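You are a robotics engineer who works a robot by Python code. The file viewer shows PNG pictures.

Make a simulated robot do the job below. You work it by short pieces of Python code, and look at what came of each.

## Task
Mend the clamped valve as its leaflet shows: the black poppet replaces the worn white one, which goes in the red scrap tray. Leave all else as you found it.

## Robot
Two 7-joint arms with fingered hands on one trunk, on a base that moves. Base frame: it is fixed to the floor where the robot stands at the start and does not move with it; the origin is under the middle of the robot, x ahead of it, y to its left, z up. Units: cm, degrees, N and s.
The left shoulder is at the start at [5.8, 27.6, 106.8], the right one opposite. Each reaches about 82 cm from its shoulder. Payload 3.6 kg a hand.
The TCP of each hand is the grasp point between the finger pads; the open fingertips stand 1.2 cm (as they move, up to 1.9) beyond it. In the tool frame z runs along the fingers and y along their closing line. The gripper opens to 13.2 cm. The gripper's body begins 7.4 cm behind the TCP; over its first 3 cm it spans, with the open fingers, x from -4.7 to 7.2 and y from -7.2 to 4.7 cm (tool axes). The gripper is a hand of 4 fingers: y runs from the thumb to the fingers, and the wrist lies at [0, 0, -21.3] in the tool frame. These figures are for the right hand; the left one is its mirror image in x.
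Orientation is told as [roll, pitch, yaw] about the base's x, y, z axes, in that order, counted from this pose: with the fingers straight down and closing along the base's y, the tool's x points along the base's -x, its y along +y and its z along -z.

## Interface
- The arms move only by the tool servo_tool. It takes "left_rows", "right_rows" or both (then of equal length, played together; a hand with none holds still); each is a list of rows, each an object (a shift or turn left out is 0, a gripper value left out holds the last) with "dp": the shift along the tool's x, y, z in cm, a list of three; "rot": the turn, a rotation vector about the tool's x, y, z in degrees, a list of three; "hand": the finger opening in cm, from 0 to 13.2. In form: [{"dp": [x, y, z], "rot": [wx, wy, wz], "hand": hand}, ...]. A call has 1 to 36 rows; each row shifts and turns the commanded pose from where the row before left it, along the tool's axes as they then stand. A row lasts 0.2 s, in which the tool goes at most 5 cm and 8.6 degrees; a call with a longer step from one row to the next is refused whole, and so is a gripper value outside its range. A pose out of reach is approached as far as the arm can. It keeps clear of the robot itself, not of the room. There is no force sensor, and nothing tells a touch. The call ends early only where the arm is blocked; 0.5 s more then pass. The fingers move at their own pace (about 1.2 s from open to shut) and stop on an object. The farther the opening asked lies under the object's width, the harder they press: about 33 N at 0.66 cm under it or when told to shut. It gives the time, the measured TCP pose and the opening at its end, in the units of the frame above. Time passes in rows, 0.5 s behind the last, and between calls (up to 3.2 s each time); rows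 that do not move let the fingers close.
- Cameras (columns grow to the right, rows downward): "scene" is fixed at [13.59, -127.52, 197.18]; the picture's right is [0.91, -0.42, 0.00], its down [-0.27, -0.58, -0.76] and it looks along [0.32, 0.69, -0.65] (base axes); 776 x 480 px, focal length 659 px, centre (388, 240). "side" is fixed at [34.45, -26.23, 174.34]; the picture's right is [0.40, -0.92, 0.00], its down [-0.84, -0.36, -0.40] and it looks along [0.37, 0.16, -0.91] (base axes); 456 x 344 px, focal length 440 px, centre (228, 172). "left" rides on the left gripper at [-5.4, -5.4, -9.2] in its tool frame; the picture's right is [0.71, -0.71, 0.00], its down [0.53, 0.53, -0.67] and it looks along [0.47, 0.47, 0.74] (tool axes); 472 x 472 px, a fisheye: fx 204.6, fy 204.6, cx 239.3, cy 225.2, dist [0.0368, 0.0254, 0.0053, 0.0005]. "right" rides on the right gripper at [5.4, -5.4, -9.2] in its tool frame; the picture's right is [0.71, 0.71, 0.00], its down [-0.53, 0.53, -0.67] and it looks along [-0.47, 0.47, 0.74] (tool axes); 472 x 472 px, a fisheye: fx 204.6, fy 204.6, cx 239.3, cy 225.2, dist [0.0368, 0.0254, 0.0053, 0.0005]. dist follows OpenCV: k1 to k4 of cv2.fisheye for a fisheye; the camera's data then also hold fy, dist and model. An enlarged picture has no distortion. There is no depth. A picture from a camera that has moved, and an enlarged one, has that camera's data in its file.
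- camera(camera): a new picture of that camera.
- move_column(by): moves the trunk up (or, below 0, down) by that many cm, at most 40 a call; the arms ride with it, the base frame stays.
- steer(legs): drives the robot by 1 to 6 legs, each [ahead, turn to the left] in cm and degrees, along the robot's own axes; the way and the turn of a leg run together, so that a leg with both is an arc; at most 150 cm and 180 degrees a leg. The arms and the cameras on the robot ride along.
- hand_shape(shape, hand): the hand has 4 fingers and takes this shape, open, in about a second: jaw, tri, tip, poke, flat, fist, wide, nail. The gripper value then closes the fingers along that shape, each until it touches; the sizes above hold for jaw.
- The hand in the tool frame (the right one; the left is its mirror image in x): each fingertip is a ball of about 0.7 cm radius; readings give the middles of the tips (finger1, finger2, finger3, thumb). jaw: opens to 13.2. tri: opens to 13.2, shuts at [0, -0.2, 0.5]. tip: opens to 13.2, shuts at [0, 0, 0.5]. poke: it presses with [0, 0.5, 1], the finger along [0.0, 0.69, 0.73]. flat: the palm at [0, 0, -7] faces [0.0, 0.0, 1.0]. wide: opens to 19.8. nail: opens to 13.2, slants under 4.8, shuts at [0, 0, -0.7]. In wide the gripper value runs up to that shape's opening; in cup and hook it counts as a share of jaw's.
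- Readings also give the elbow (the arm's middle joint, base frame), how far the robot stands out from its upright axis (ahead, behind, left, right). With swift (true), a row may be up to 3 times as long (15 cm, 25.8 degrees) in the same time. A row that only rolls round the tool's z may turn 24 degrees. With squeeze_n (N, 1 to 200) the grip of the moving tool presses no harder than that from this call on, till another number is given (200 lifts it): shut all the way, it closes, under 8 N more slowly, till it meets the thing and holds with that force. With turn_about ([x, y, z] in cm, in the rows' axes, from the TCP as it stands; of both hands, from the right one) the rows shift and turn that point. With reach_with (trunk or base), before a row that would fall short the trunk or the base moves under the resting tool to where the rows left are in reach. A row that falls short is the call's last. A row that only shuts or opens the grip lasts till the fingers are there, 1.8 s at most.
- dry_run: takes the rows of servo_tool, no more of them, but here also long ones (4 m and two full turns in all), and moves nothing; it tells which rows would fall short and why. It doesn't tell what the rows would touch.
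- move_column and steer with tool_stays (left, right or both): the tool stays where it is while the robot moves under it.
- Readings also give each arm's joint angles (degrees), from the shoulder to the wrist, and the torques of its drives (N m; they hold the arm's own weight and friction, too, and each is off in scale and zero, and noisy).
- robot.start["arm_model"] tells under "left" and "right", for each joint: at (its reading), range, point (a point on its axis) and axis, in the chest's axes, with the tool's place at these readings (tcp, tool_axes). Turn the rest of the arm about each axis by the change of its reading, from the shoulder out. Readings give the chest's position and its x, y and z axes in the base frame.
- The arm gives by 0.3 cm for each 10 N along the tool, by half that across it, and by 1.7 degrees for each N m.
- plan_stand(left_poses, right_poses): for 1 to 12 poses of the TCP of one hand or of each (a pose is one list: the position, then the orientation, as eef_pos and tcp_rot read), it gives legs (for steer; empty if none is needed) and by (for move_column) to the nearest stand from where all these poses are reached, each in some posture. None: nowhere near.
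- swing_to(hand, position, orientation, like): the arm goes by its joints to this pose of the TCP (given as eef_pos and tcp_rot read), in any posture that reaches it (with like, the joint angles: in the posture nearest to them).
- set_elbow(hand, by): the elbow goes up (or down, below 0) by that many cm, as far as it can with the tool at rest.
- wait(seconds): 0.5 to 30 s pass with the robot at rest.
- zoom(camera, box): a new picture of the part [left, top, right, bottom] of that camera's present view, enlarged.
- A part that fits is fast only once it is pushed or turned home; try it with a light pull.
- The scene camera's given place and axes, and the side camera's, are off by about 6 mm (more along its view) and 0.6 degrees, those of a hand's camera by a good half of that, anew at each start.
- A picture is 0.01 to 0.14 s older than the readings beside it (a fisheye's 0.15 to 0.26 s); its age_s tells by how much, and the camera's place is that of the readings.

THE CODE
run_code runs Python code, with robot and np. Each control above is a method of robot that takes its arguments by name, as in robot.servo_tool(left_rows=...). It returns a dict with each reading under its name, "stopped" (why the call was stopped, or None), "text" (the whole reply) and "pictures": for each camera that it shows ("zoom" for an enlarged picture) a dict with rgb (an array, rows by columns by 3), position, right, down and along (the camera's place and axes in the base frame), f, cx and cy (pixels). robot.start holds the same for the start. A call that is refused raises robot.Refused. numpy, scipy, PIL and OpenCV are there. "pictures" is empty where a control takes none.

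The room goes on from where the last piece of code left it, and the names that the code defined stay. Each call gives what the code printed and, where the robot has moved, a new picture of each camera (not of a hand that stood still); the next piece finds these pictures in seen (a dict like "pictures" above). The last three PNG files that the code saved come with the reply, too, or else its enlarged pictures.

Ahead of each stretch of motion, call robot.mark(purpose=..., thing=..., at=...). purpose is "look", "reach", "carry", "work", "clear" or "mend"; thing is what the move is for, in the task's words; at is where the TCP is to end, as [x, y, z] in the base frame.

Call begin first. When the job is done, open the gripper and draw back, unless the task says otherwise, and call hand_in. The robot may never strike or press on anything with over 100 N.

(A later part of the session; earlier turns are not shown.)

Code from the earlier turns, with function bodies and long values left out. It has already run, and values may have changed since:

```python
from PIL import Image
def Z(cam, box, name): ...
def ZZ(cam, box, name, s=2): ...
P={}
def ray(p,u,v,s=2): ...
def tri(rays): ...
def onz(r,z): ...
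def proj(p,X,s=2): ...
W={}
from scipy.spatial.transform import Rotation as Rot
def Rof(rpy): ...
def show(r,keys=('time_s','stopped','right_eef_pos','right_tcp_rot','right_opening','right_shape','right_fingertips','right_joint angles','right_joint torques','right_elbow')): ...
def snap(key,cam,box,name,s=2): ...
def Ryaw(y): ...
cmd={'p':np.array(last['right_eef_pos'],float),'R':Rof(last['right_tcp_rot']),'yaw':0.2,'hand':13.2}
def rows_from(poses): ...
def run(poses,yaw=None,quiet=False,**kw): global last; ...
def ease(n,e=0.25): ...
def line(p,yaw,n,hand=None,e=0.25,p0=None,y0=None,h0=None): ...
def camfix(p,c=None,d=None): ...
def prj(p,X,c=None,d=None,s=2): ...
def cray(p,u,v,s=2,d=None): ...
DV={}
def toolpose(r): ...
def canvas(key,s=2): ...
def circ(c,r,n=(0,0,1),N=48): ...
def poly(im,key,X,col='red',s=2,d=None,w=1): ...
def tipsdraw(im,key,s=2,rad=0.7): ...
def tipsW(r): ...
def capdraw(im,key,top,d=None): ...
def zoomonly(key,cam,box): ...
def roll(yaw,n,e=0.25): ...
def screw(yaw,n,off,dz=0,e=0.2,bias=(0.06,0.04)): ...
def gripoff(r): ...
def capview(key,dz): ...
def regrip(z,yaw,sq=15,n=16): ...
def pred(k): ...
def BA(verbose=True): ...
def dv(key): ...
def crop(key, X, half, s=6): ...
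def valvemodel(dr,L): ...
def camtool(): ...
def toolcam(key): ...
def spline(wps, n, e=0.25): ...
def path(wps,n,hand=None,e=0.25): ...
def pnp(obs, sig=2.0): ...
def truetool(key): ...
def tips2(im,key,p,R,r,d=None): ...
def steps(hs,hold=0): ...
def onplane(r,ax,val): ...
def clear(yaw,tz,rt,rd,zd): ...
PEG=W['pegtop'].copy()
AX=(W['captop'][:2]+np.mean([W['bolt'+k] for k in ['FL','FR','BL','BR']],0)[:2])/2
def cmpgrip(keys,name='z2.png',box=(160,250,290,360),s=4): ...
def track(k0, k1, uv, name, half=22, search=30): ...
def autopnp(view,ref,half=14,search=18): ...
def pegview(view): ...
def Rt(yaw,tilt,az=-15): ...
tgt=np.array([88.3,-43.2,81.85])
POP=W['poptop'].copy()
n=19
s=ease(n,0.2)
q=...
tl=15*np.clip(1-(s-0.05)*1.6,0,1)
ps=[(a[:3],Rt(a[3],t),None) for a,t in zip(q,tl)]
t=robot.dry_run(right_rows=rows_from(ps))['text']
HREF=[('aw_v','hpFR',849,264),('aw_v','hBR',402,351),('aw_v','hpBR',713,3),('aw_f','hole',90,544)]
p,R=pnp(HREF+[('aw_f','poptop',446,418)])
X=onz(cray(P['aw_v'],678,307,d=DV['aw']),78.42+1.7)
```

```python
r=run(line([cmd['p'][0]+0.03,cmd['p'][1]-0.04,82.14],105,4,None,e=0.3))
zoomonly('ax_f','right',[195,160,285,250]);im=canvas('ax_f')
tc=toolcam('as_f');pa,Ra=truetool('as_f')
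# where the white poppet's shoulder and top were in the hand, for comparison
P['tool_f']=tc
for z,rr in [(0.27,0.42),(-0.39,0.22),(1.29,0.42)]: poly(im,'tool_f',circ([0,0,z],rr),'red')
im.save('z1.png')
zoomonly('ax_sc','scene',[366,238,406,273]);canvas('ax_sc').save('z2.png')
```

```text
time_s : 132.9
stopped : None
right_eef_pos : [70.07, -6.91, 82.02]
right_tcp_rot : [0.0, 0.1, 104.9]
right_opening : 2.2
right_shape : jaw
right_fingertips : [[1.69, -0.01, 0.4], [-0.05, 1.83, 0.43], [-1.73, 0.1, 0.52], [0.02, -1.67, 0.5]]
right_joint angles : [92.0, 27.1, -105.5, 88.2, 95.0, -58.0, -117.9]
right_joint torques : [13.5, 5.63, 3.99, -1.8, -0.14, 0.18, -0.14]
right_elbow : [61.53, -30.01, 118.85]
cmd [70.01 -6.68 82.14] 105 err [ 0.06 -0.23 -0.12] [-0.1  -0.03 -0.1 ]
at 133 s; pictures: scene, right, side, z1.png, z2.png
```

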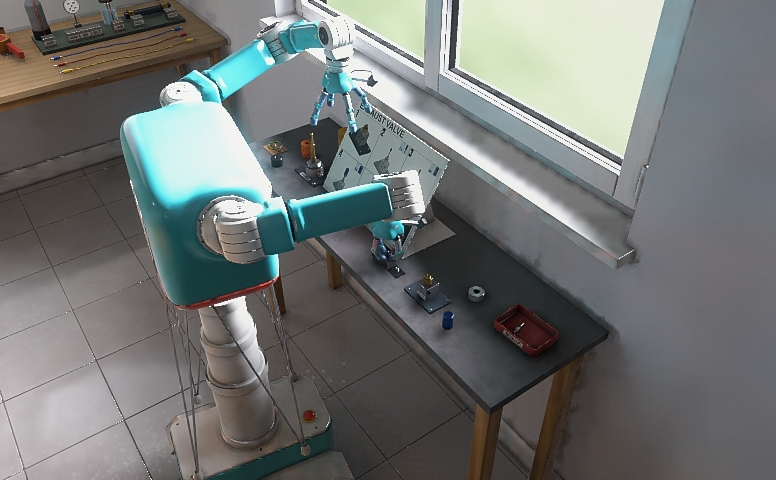

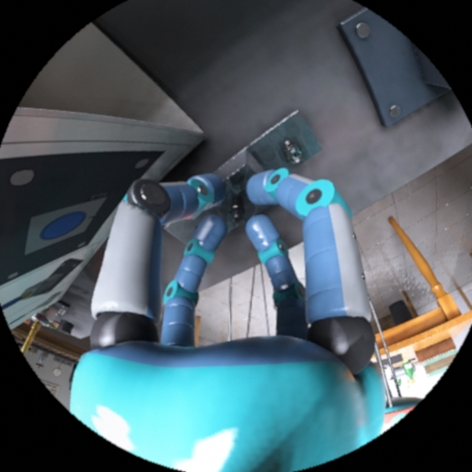

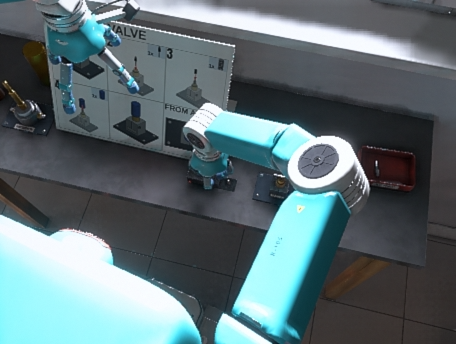

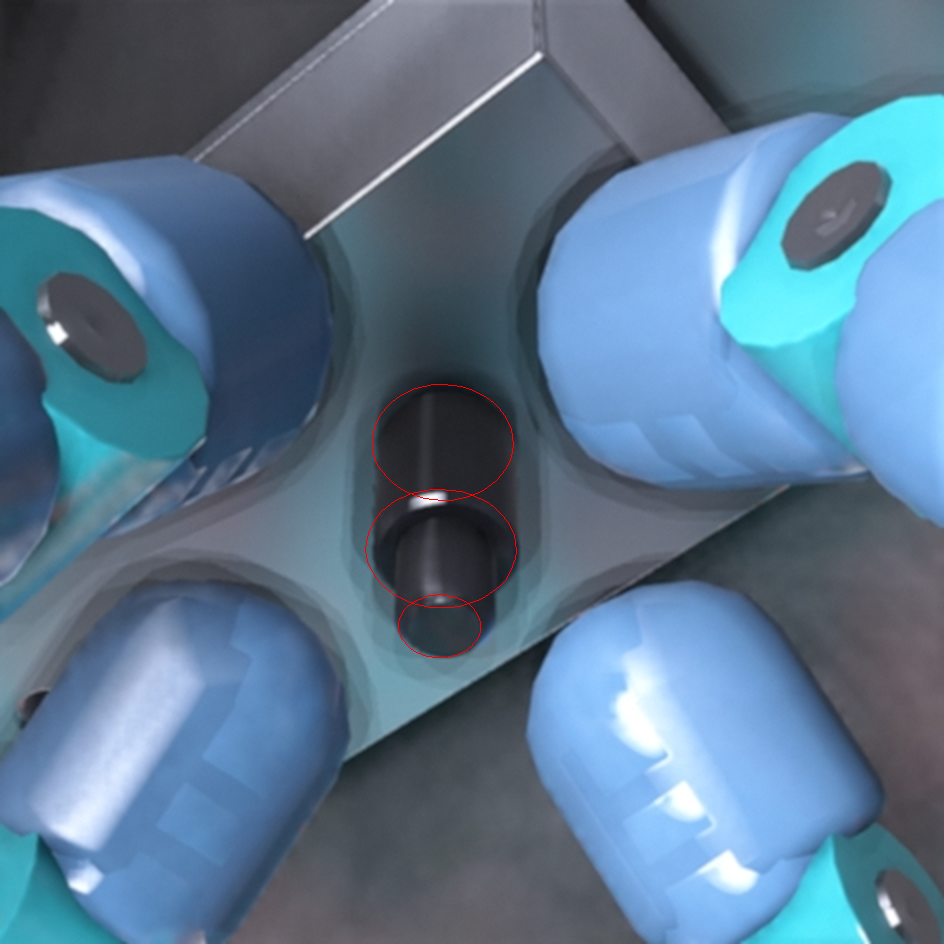

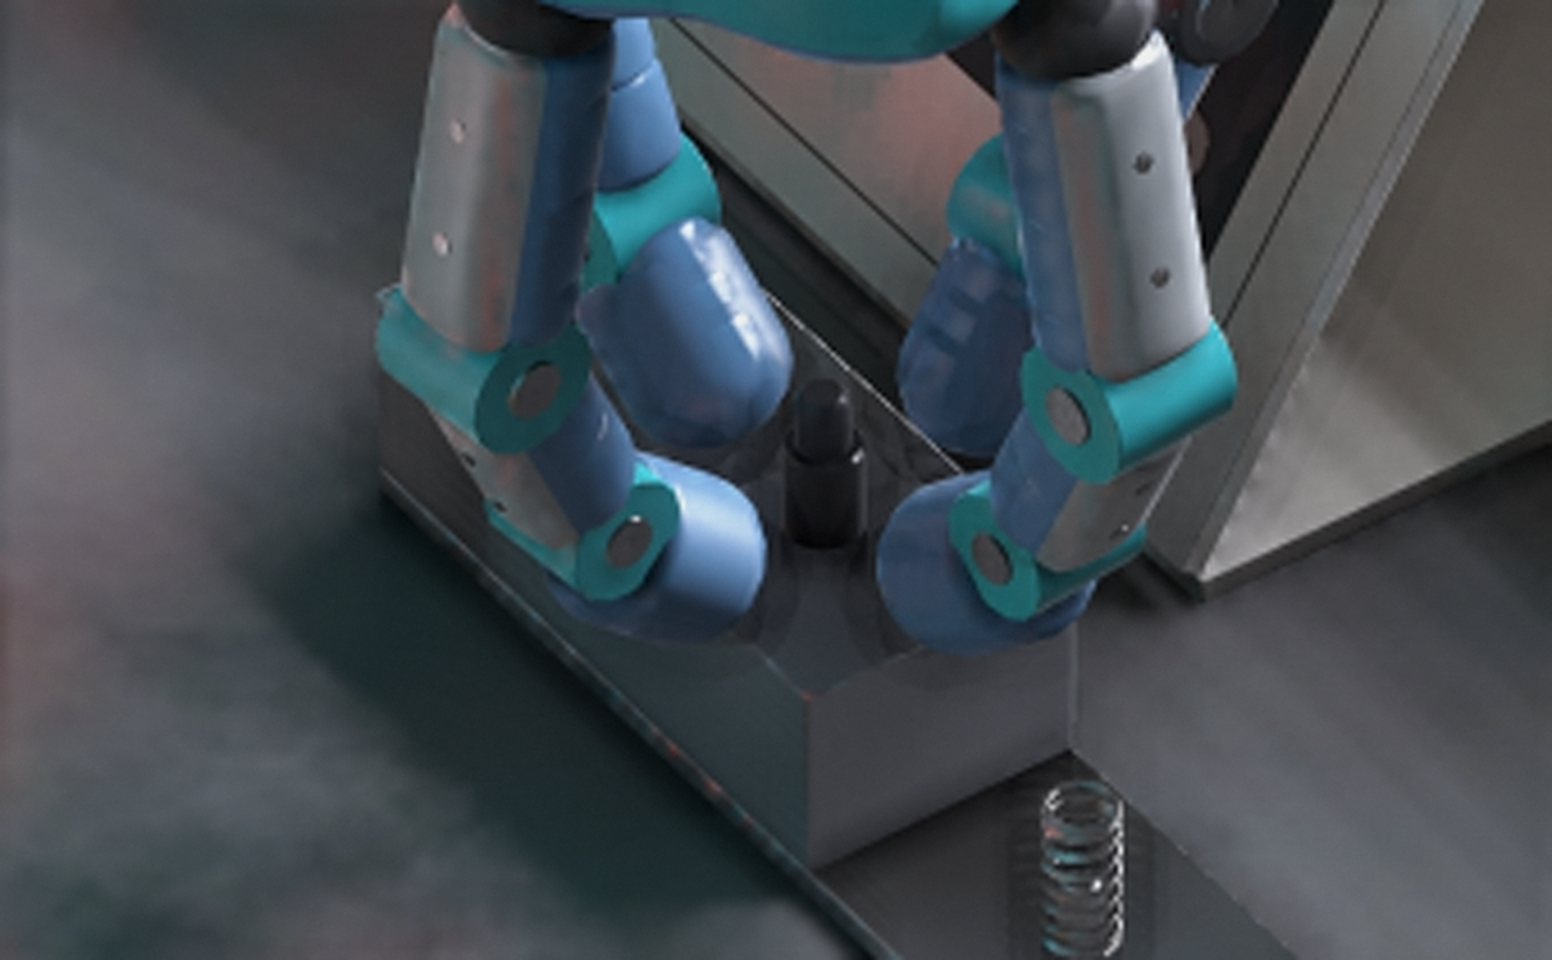

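```python
r=run(steps([0.0],hold=1),squeeze_n=5)
zoomonly('ay_f','right',[195,160,285,250]);canvas('ay_f').save('z1.png')
t=np.array(r['right_fingertips']);rr=np.hypot(t[:,0],t[:,1])
if rr.max()<1.15 and rr.min()>0.7:
    robot.mark(purpose='carry',thing='black poppet',at=[73.65,-22.23,86.9])
    r=run(line(cmd['p']+[0,0,3.0],105,7,None,e=0.35))
    zoomonly('az_f','right',[195,160,285,250]);canvas('az_f').save('z2.png')
    zoomonly('az_sc','scene',[366,232,406,267]);canvas('az_sc').save('z3.png')
```

```text
time_s : 134.3
stopped : None
right_eef_pos : [70.06, -6.88, 82.01]
right_tcp_rot : [-0.1, 0.1, 105.0]
right_opening : 0.41
right_shape : jaw
right_fingertips : [[0.88, -0.03, 0.54], [0.0, 0.82, 0.61], [-0.92, -0.01, 0.55], [-0.04, -0.74, 0.42]]
right_joint angles : [92.0, 27.1, -105.5, 88.2, 94.9, -57.9, -117.8]
right_joint torques : [13.37, 5.5, 4.54, -1.35, -0.1, 0.07, -0.17]
right_elbow : [61.53, -30.01, 118.85]
cmd [70.01 -6.68 82.14] 105 err [ 0.05 -0.2  -0.13] [-0.07 -0.12  0.  ]
time_s : 136.3
stopped : None
right_eef_pos : [70.03, -6.74, 84.93]
right_tcp_rot : [-0.1, 0.1, 105.0]
right_opening : 0.37
right_shape : jaw
right_fingertips : [[0.88, -0.03, 0.54], [0.0, 0.82, 0.61], [-0.92, -0.01, 0.55], [-0.04, -0.74, 0.42]]
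right_joint angles : [94.4, 29.2, -103.4, 90.6, 96.8, -60.5, -117.9]
right_joint torques : [13.86, 6.68, 4.78, -1.08, -0.1, 0.1, -0.18]
right_elbow : [61.51, -30.38, 120.18]
cmd [70.01 -6.68 85.14] 105 err [ 0.02 -0.06 -0.21] [-0.07 -0.12  0.  ]
at 136 s; pictures: scene, right, side, z1.png, z2.png, z3.png
```

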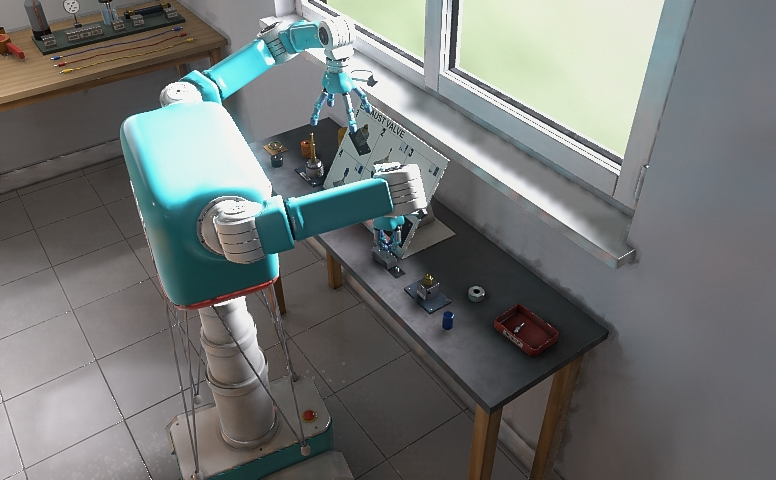

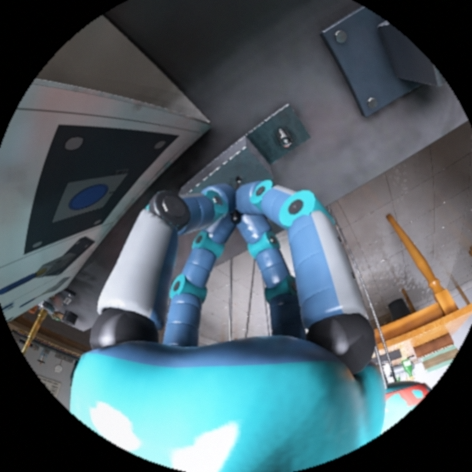

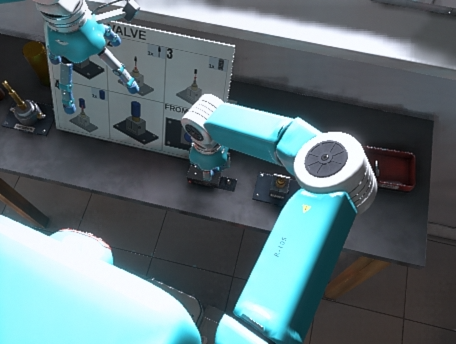

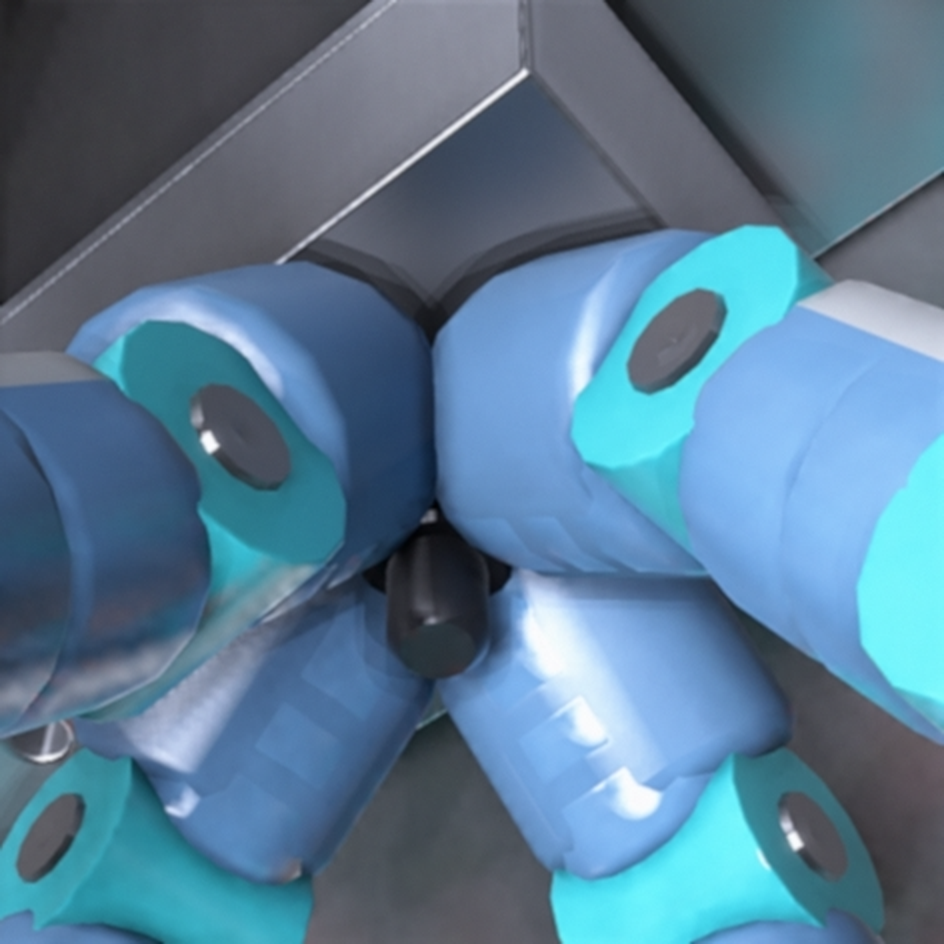

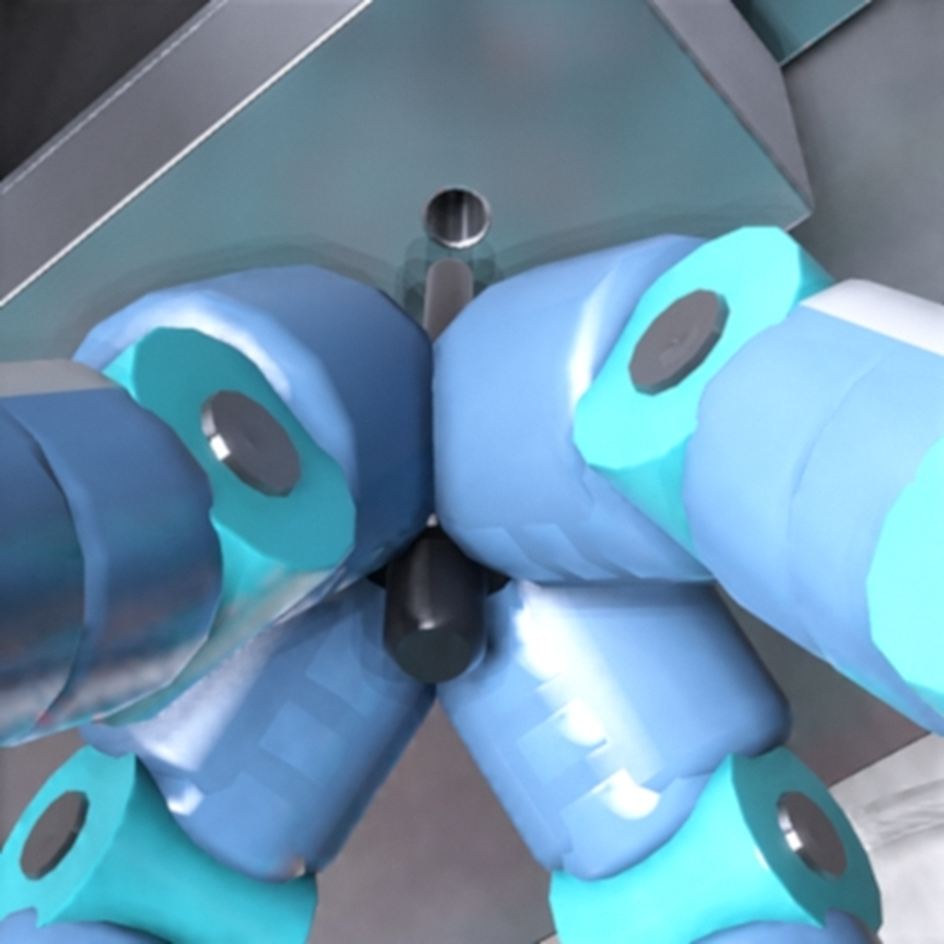

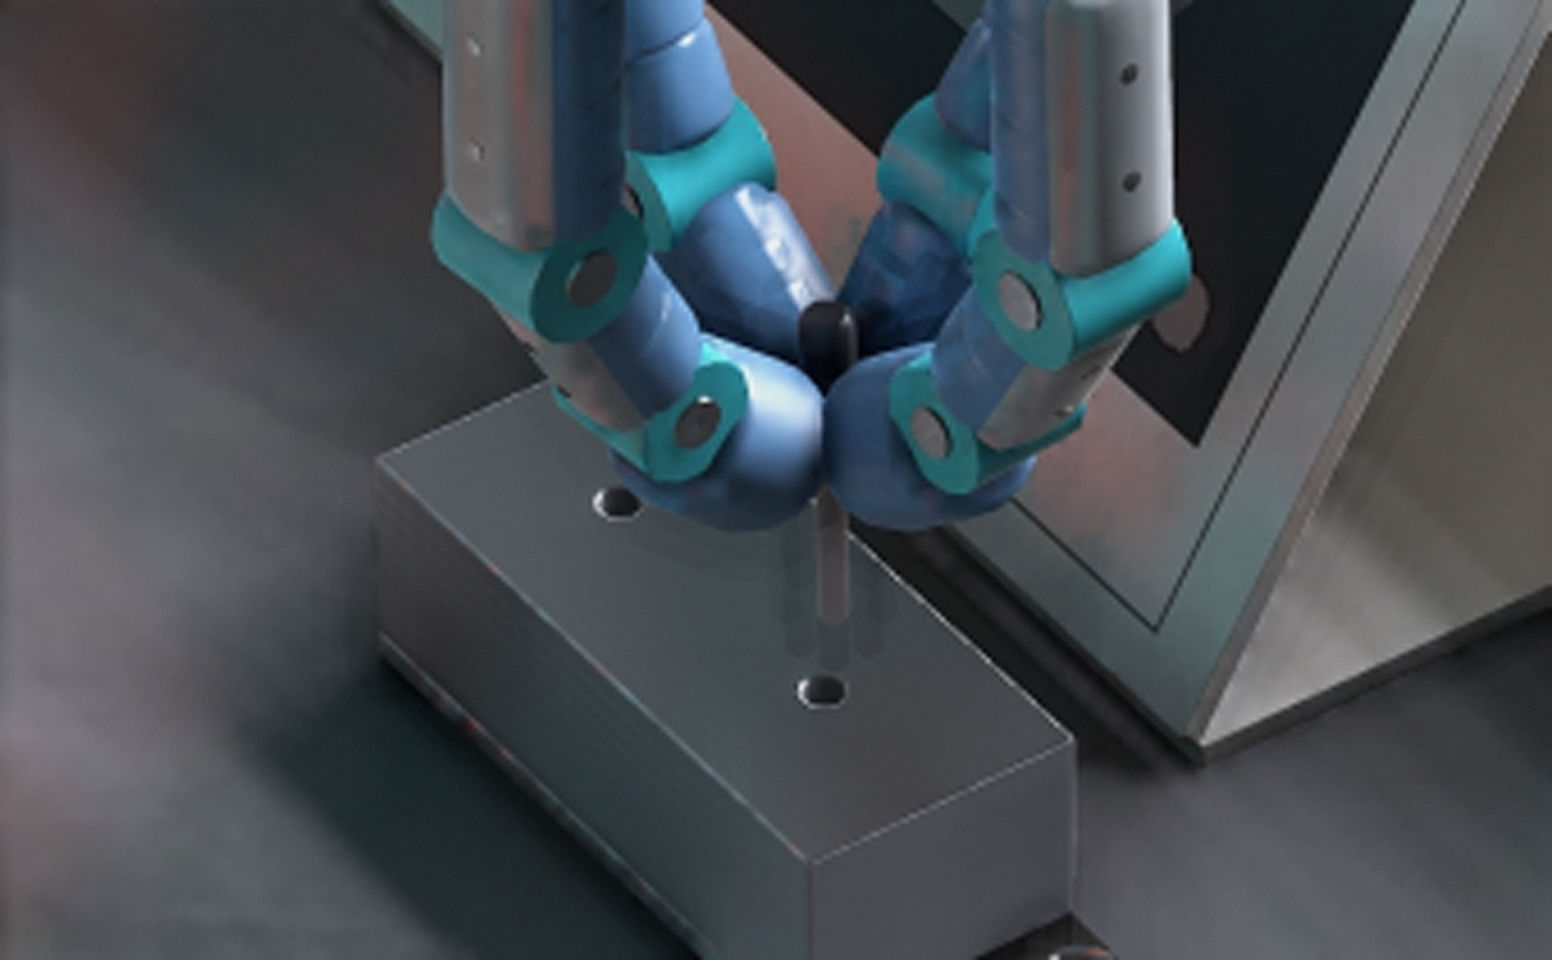

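```python
ps=path([[70.6,-9.5,89.3,105],[72.7,-18,91.2,105],[73.6,-22.0,90.4,105],[73.62,-22.24,89.3,105]],11,e=0.25)
print(robot.dry_run(right_rows=rows_from(ps))['text'])
r=run(ps,yaw=105)
def stemview(v):
    zoomonly(v+'_f','right',[195,160,285,250]);zoomonly(v+'_v','right',[165,95,320,220]);zoomonly(v+'_s6','scene',[408,250,448,285])
    canvas(v+'_f').save('z1.png');canvas(v+'_s6').crop((500,200,1100,900)).save('z2.png')
stemview('ba');canvas('ba_v').save('z3.png');pred('ba_v')
```

```text
every row is in reach
right fingertips at the last pose, as now bent (base frame): [[73.8, -23.1, 88.6], [72.7, -22.5, 88.5], [73.3, -21.4, 88.6], [74.4, -22.1, 88.6]]
time_s : 139.0
stopped : None
right_eef_pos : [73.48, -22.29, 89.23]
right_tcp_rot : [-0.1, 0.1, 105.0]
right_opening : 0.37
right_shape : jaw
right_fingertips : [[0.88, -0.03, 0.54], [0.0, 0.82, 0.61], [-0.92, -0.01, 0.55], [-0.04, -0.74, 0.42]]
right_joint angles : [93.6, 53.3, -103.8, 97.1, 99.4, -62.6, -136.9]
right_joint torques : [13.45, 5.3, 4.28, -1.6, -0.09, 0.04, -0.16]
right_elbow : [57.29, -42.66, 123.59]
cmd [ 73.62 -22.24  89.3 ] 105 err [-0.14 -0.05 -0.07] [-0.07 -0.12  0.  ]
ba_v {'captop': [423.0, 806.0], 'boltFR': [737.0, 410.0], 'boltBR': [561.0, 126.0], 'plateBR': [573.0, 20.0], 'plateFR': [801.0, 412.0], 'pegtop': [75.0, 828.0], 'hpBR': [73.0, 724.0], 'hpFR': [184.0, 812.0], 'boltBL': [154.0, 516.0], 'boltFL': [348.0, 703.0], 'plateBL': [93.0, 505.0], 'plateFL': [347.0, 743.0]}
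at 139 s; pictures: scene, right, side, z1.png, z2.png, z3.png
```

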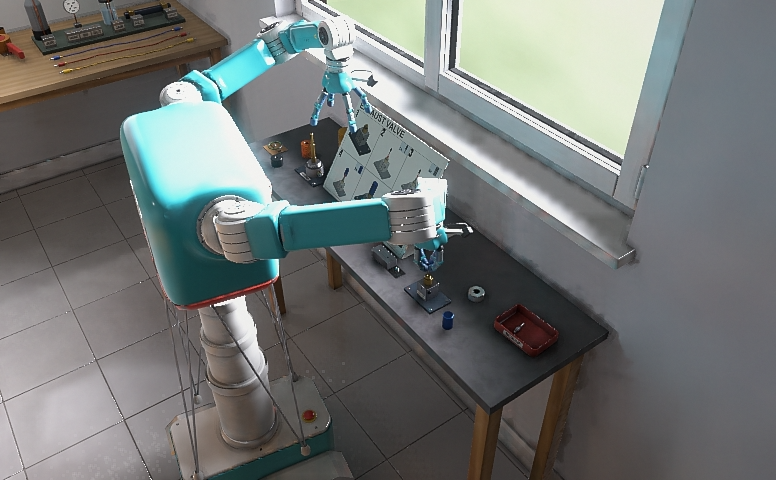

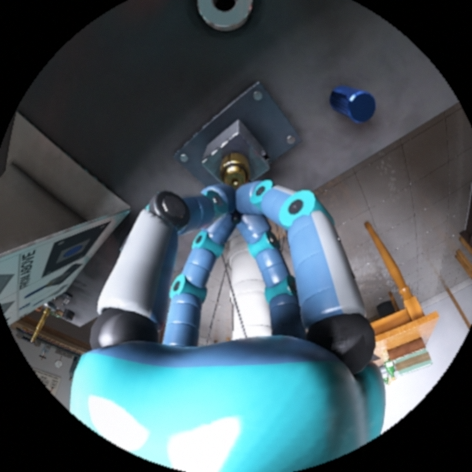

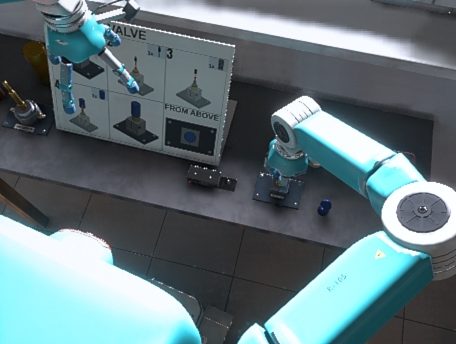

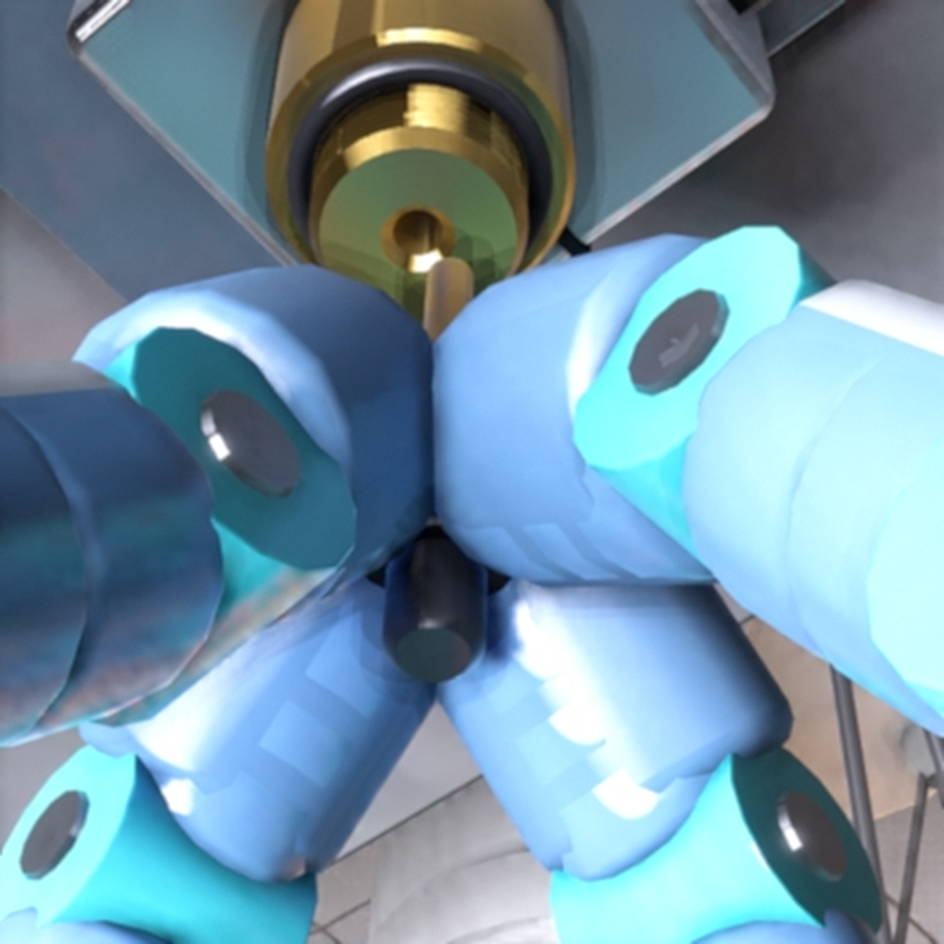

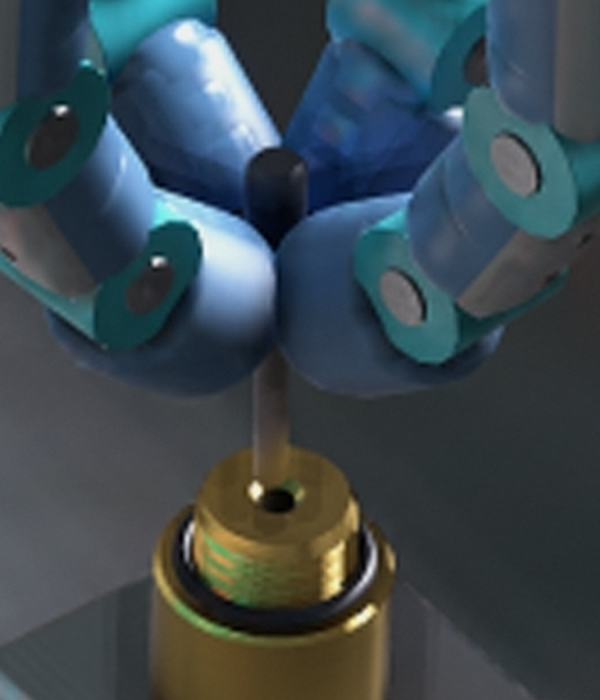

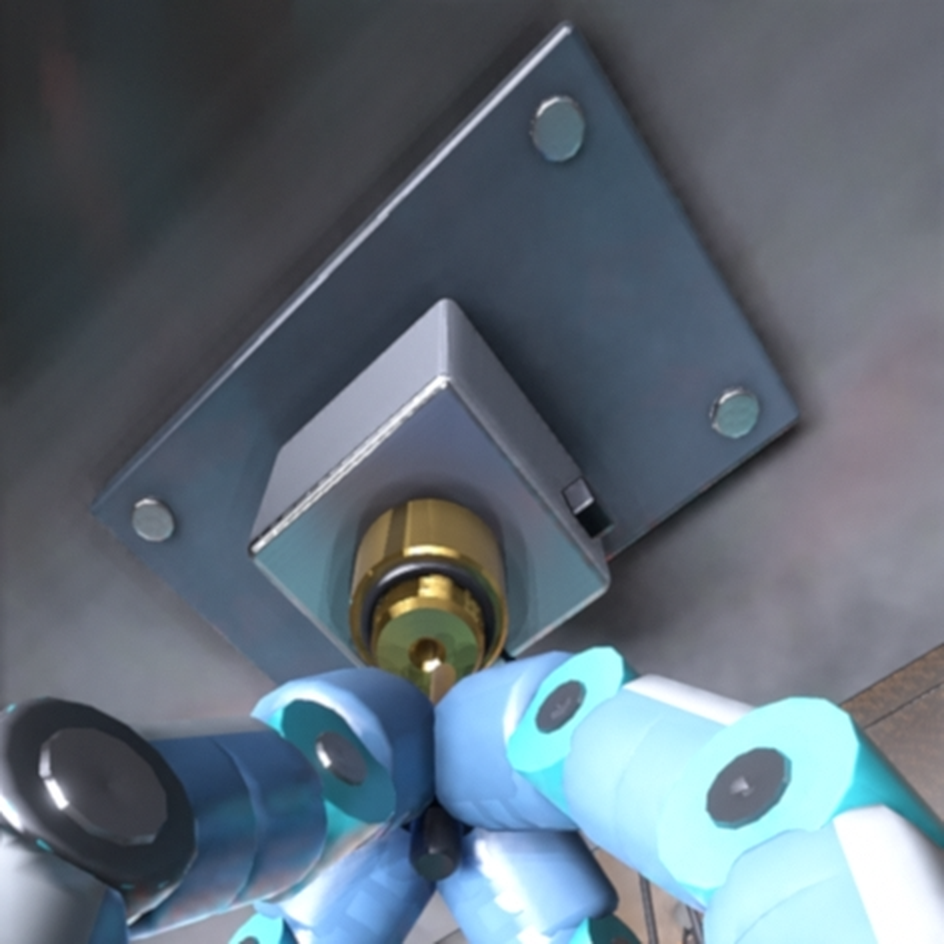

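```python
W['bore']=np.r_[AX,85.61]
p,R=pnp([('ba_v','boltFR',735,413),('ba_v','boltBR',558,130),('ba_v','boltBL',153,520),('ba_v','plateBR',567,25),('ba_v','plateFR',799,417),('ba_f','bore',419,239)])
def tri2(v,h,s): 
    x,e=tri([cray(P[v+'_f'],*h,d=DV[v]),cray(P[v+'_s6'],*s)]);return x,np.round(e[0],3)
hole,e=tri2('ba',(419,239),(776,693));print('hole',hole,e)
tip,e=tri2('ba',(450,275),(771,673));print('tip',tip,e,'rel',tip-hole,'tool',R.T@(tip-p))
top,e=tri2('ba',(435,652),(777,363));print('top',top,e,'rel',top-hole,'tool',R.T@(top-p))
ax=(top-tip);print('len',np.linalg.norm(ax),'lean deg',np.degrees(ax[:2]/ax[2]))
a=P['ba_s6']['rgb'][290:365,360:415].astype(float);a=np.clip(a*1.8,0,255).astype(np.uint8)
Image.fromarray(a).resize((55*14,75*14),Image.BICUBIC).save('z1.png')
a=P['ba_f']['rgb'][90:175,175:260];Image.fromarray(a).resize((85*11,85*11),Image.BICUBIC).save('z2.png')
```

```text
pnp ba [ 0.03 -0.04 -0.03 -0.08  0.01 -0.06] sd [0.03 0.03 0.03 0.09 0.09 0.09] res px [-0.1  0.9  0.1  0.4 -0.5  0.6  3.1  0.5 -0.4 -1.7 -1.1 -0.6]
true tool [ 73.5  -22.36  89.18] [-0.12 -0.06 -0.03] minus cmd [-0.12 -0.12 -0.12]
hole [ 73.65 -22.24  85.6 ] 0.003
tip [ 73.51 -22.4   86.02] 0.01 rel [-0.14 -0.16  0.42] tool [ 0.04 -0.    3.16]
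top [ 73.48 -22.32  89.73] 0.002 rel [-0.17 -0.08  4.13] tool [-0.04  0.01 -0.55]
len 3.708040599835107 lean deg [-0.55  1.28]
at 139 s; pictures: z1.png, z2.png
```

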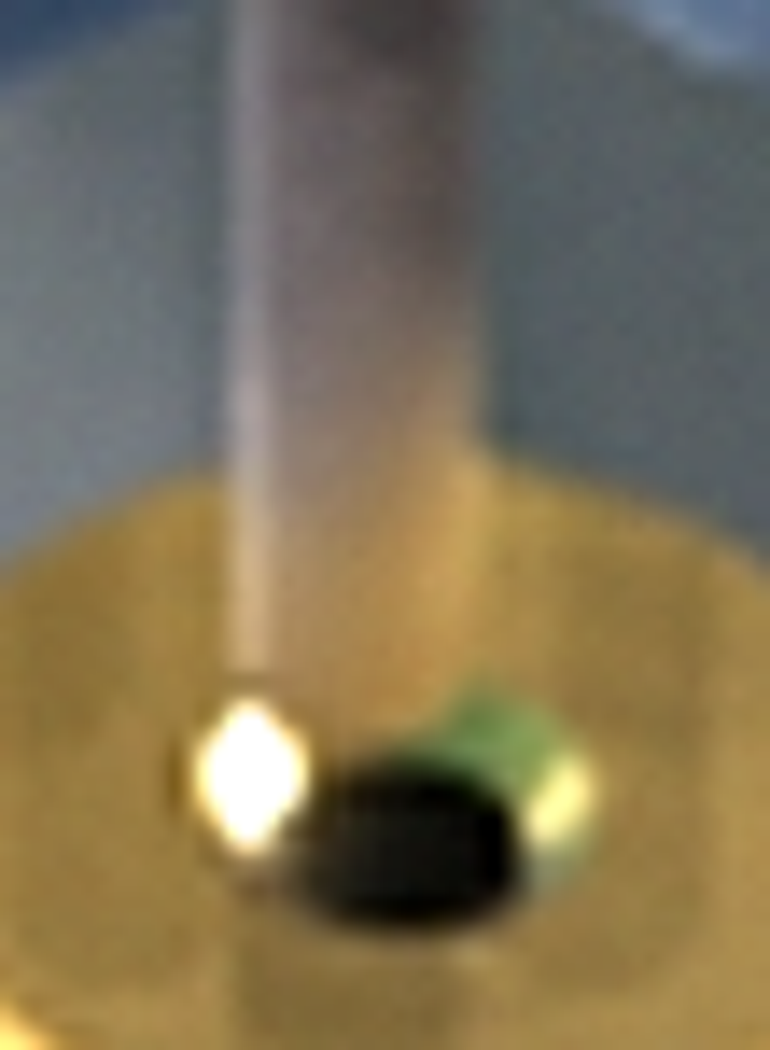

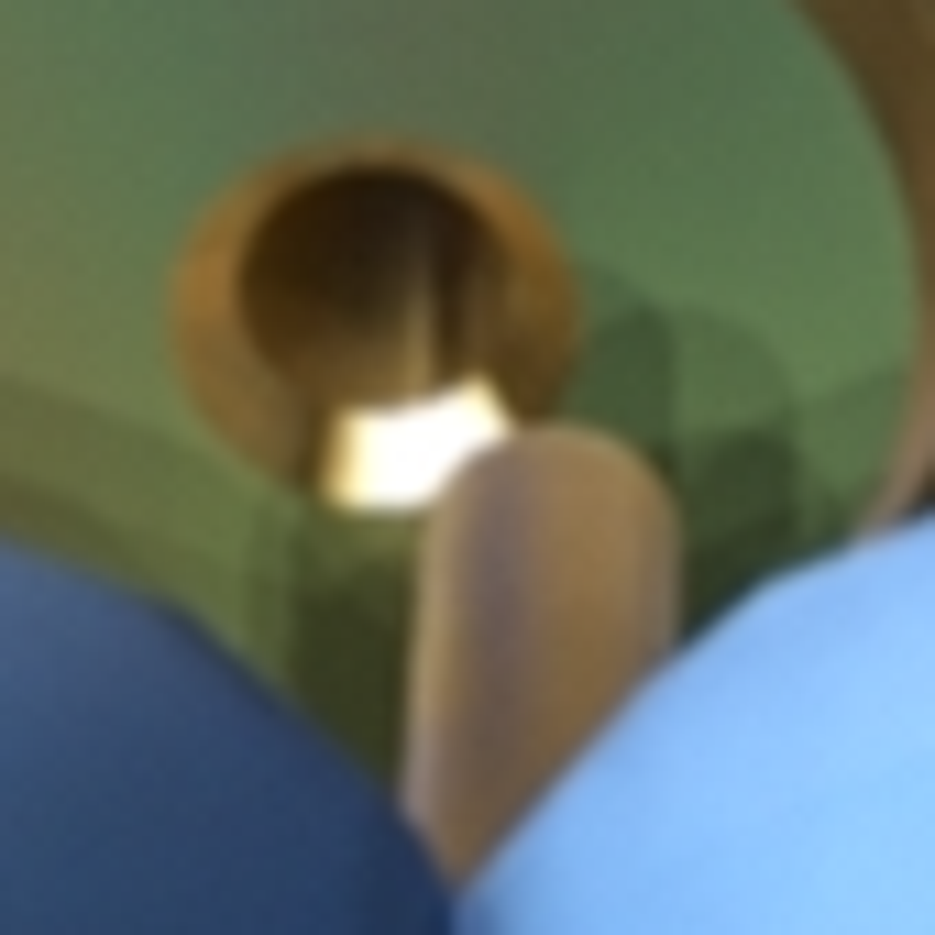

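```python
TIP=R.T@(tip-p)
def adjust(d,rot=(0,0,0),n=2,about=None):
    about=TIP if about is None else about
    Q=Rot.from_rotvec(rot,degrees=True).as_matrix()@cmd['R']
    q=cmd['p']+cmd['R']@about+np.array(d)-Q@about
    out=[]
    for s in np.arange(1,n+1)/n:
        out.append((cmd['p']+(q-cmd['p'])*s,Rot.from_rotvec(np.array(rot)*s,degrees=True).as_matrix()@cmd['R'],None))
    return out
r=run(adjust([0.09,0.11,-0.15],(1.1,0.5,0)))
stemview('bb')
VREF2=[('ba_v','boltFR',735,413),('ba_v','boltBR',558,130),('ba_v','boltBL',153,520),('ba_v','plateFR',799,417),('ba_f','bore',419,239)]
p,R=autopnp('bb',VREF2,half=20)
print('tip rel',p+R@TIP-hole)
```

```text
time_s : 139.6
stopped : None
right_eef_pos : [73.71, -22.2, 88.99]
right_tcp_rot : [0.2, -1.0, 105.1]
right_opening : 0.3
right_shape : jaw
right_fingertips : [[0.88, -0.03, 0.54], [0.0, 0.82, 0.61], [-0.92, -0.01, 0.55], [-0.04, -0.74, 0.42]]
right_joint angles : [93.0, 53.5, -103.2, 96.4, 100.4, -62.4, -138.3]
right_joint torques : [13.15, 6.3, 4.71, -1.81, -0.03, 0.18, -0.21]
right_elbow : [57.08, -42.72, 123.2]
cmd [ 73.74 -22.19  89.15] 105 err [-0.03 -0.01 -0.16] [-0.19 -0.05  0.1 ]
drop bore 0.6551019
pnp bb [ 0.01 -0.04  0.02 -0.04 -0.01 -0.02] sd [0.04 0.04 0.05 0.1  0.1  0.1 ] res px [ 0.5  1.3  0.5  0.1 -0.9 -0.6  0.1 -1.1]
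true tool [ 73.64 -22.31  89.06] [0.98 0.47 0.05] minus cmd [-0.1  -0.12 -0.09]
tip rel [-0.03 -0.05  0.3 ]
at 140 s; pictures: scene, side, z1.png, z2.png
```

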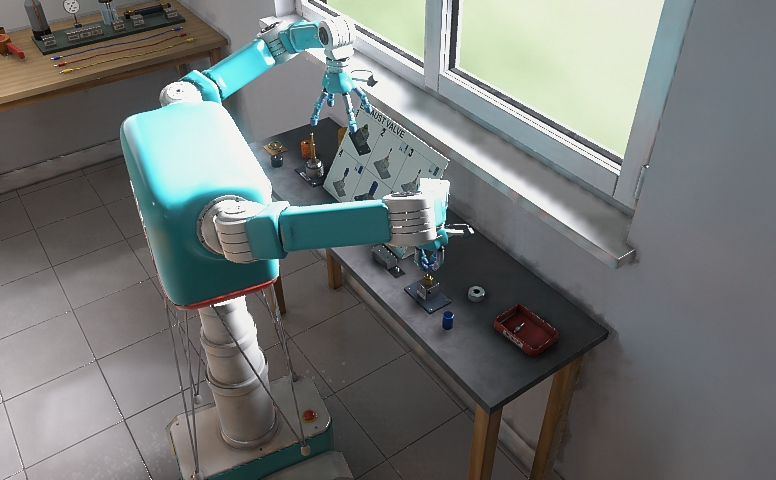

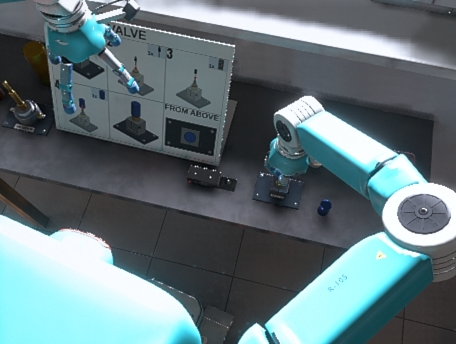

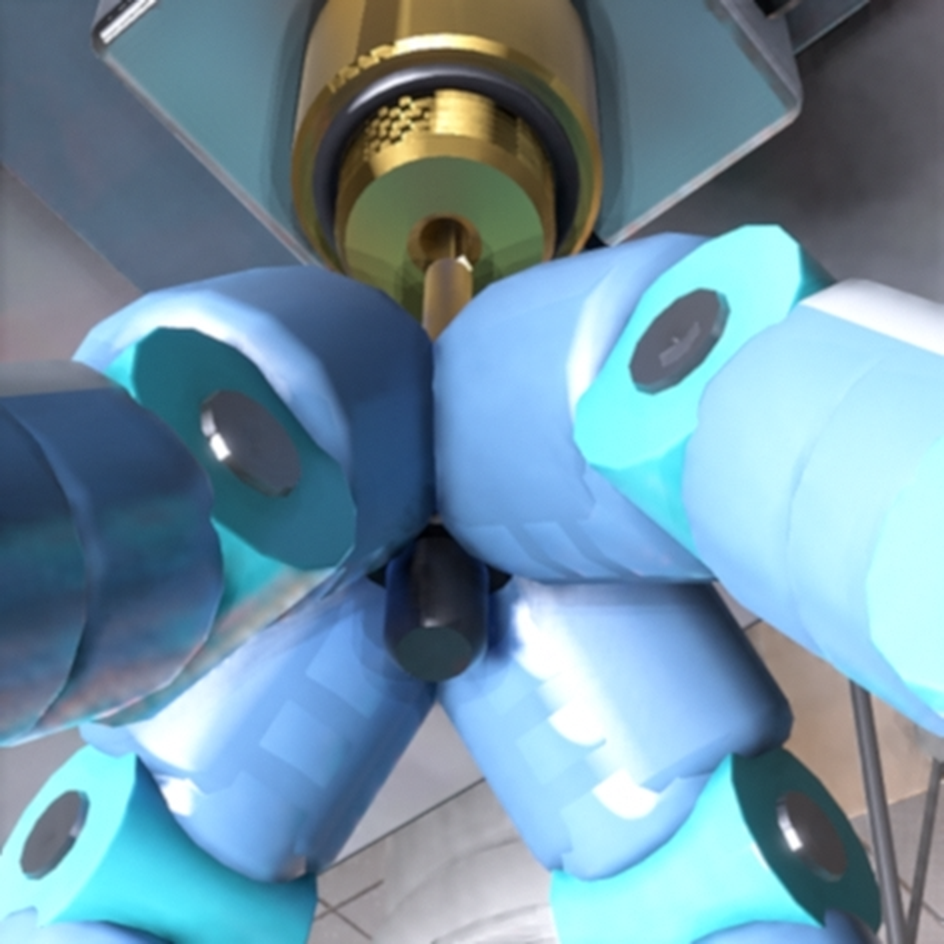

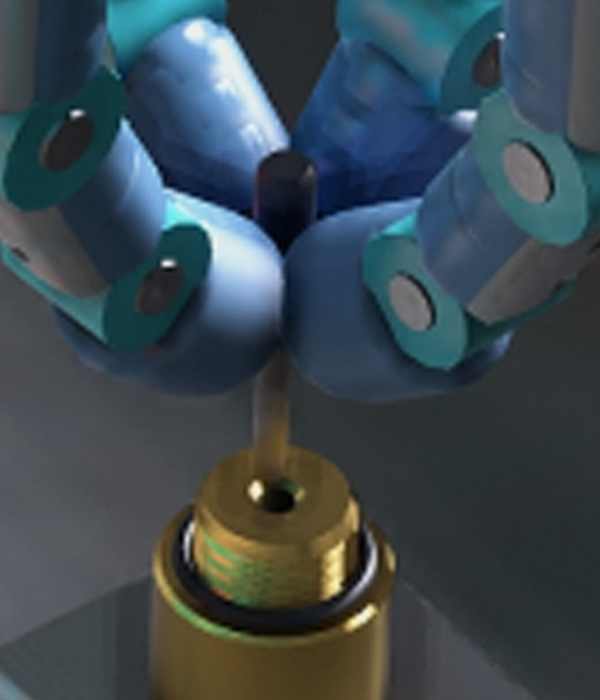

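```python
robot.mark(purpose='work',thing='black poppet (into the valve)',at=[73.7,-22.25,86.8])
q=cmd['p']+[0.05,0.02,-0.12]
r=run([(q,cmd['R'],None),(q+[0,0,-0.2],cmd['R'],None),(q+[0,0,-0.4],cmd['R'],None),(q+[0,0,-0.6],cmd['R'],None)])
stemview('bc')
p,R=autopnp('bc',VREF2[:4],half=20)
print('tip rel',p+R@TIP-hole)
```

```text
time_s : 140.7
stopped : None
right_eef_pos : [73.66, -22.16, 88.38]
right_tcp_rot : [0.1, -1.0, 105.1]
right_opening : 0.3
right_shape : jaw
right_fingertips : [[0.88, -0.03, 0.54], [0.0, 0.82, 0.61], [-0.92, -0.01, 0.55], [-0.04, -0.74, 0.42]]
right_joint angles : [92.9, 52.6, -104.6, 95.8, 100.4, -60.9, -138.2]
right_joint torques : [13.59, 6.09, 4.87, -1.3, 0.03, 0.2, -0.22]
right_elbow : [57.46, -42.5, 123.23]
cmd [ 73.79 -22.17  88.43] 105 err [-0.13  0.01 -0.05] [-0.16 -0.14  0.1 ]
pnp bc [ 0.03 -0.01  0.01  0.   -0.03 -0.01] sd [0.04 0.04 0.05 0.1  0.1  0.1 ] res px [-0.   1.   1.  -0.4 -0.8  0.4 -0.5 -1.1]
true tool [ 73.66 -22.14  88.44] [1.05 0.35 0.04] minus cmd [-0.13  0.03  0.01]
tip rel [ 0.    0.13 -0.32]
at 141 s; pictures: scene, right, side, z1.png, z2.png
```

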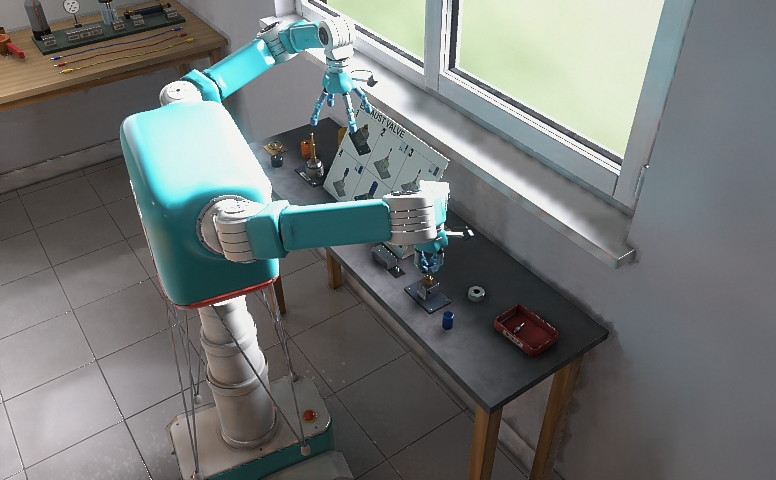

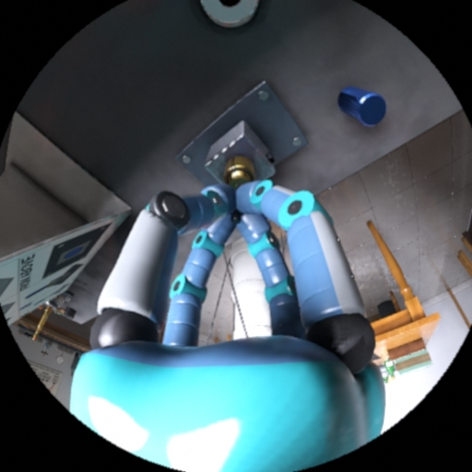

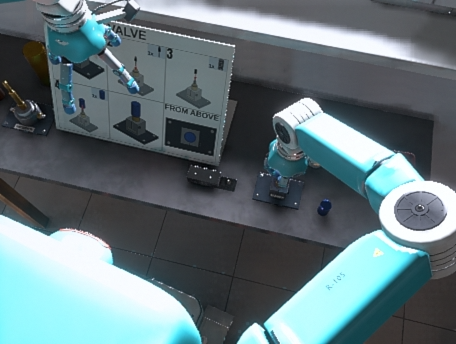

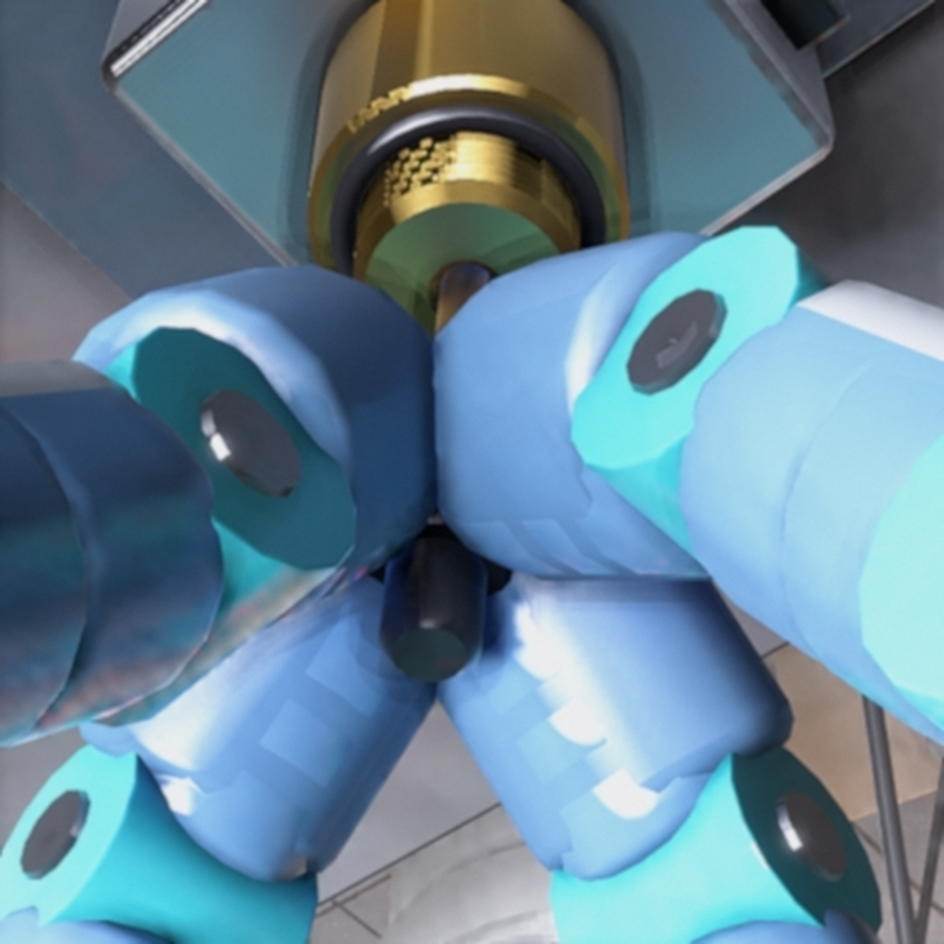

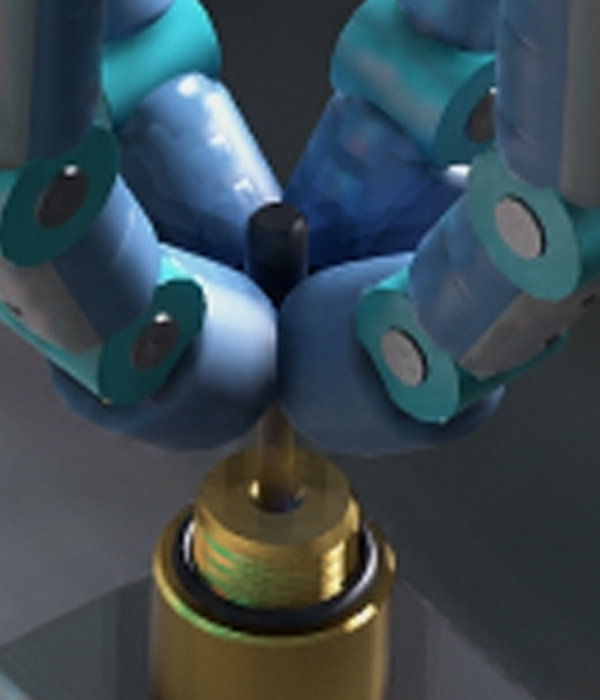

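```python
top,e=tri2('bc',(432,650),(777,416));print('top rel',top-hole,e)
d=-(top-hole);d[2]=0;d*=0.7
q=cmd['p']+d
r=run([(q+[0,0,-0.1],cmd['R'],None),(q+[0,0,-0.35],cmd['R'],None),(q+[0,0,-0.65],cmd['R'],None),(q+[0,0,-0.95],cmd['R'],None)])
stemview('bd')
p,R=autopnp('bd',VREF2[:4],half=20)
```

```text
top rel [-0.04  0.16  3.29] 0.031
time_s : 141.8
stopped : None
right_eef_pos : [73.81, -22.49, 87.39]
right_tcp_rot : [0.2, -1.0, 105.1]
right_opening : 0.31
right_shape : jaw
right_fingertips : [[0.88, -0.03, 0.54], [0.0, 0.82, 0.61], [-0.92, -0.01, 0.55], [-0.04, -0.74, 0.42]]
right_joint angles : [91.7, 52.2, -104.7, 95.1, 99.7, -60.2, -138.5]
right_joint torques : [13.62, 6.21, 4.67, -1.99, -0.19, 0.12, -0.18]
right_elbow : [57.29, -42.28, 122.47]
cmd [ 73.82 -22.28  87.48] 105 err [-0.01 -0.21 -0.09] [-0.19 -0.05  0.1 ]
pnp bd [ 0.02  0.04  0.06  0.05 -0.   -0.05] sd [0.04 0.04 0.05 0.1  0.11 0.1 ] res px [-0.2  1.3  0.7 -0.9 -1.4  0.5 -0.  -0.2]
true tool [ 73.72 -22.29  87.52] [1.09 0.44 0.02] minus cmd [-0.1  -0.01  0.04]
at 142 s; pictures: scene, right, side, z1.png, z2.png
```

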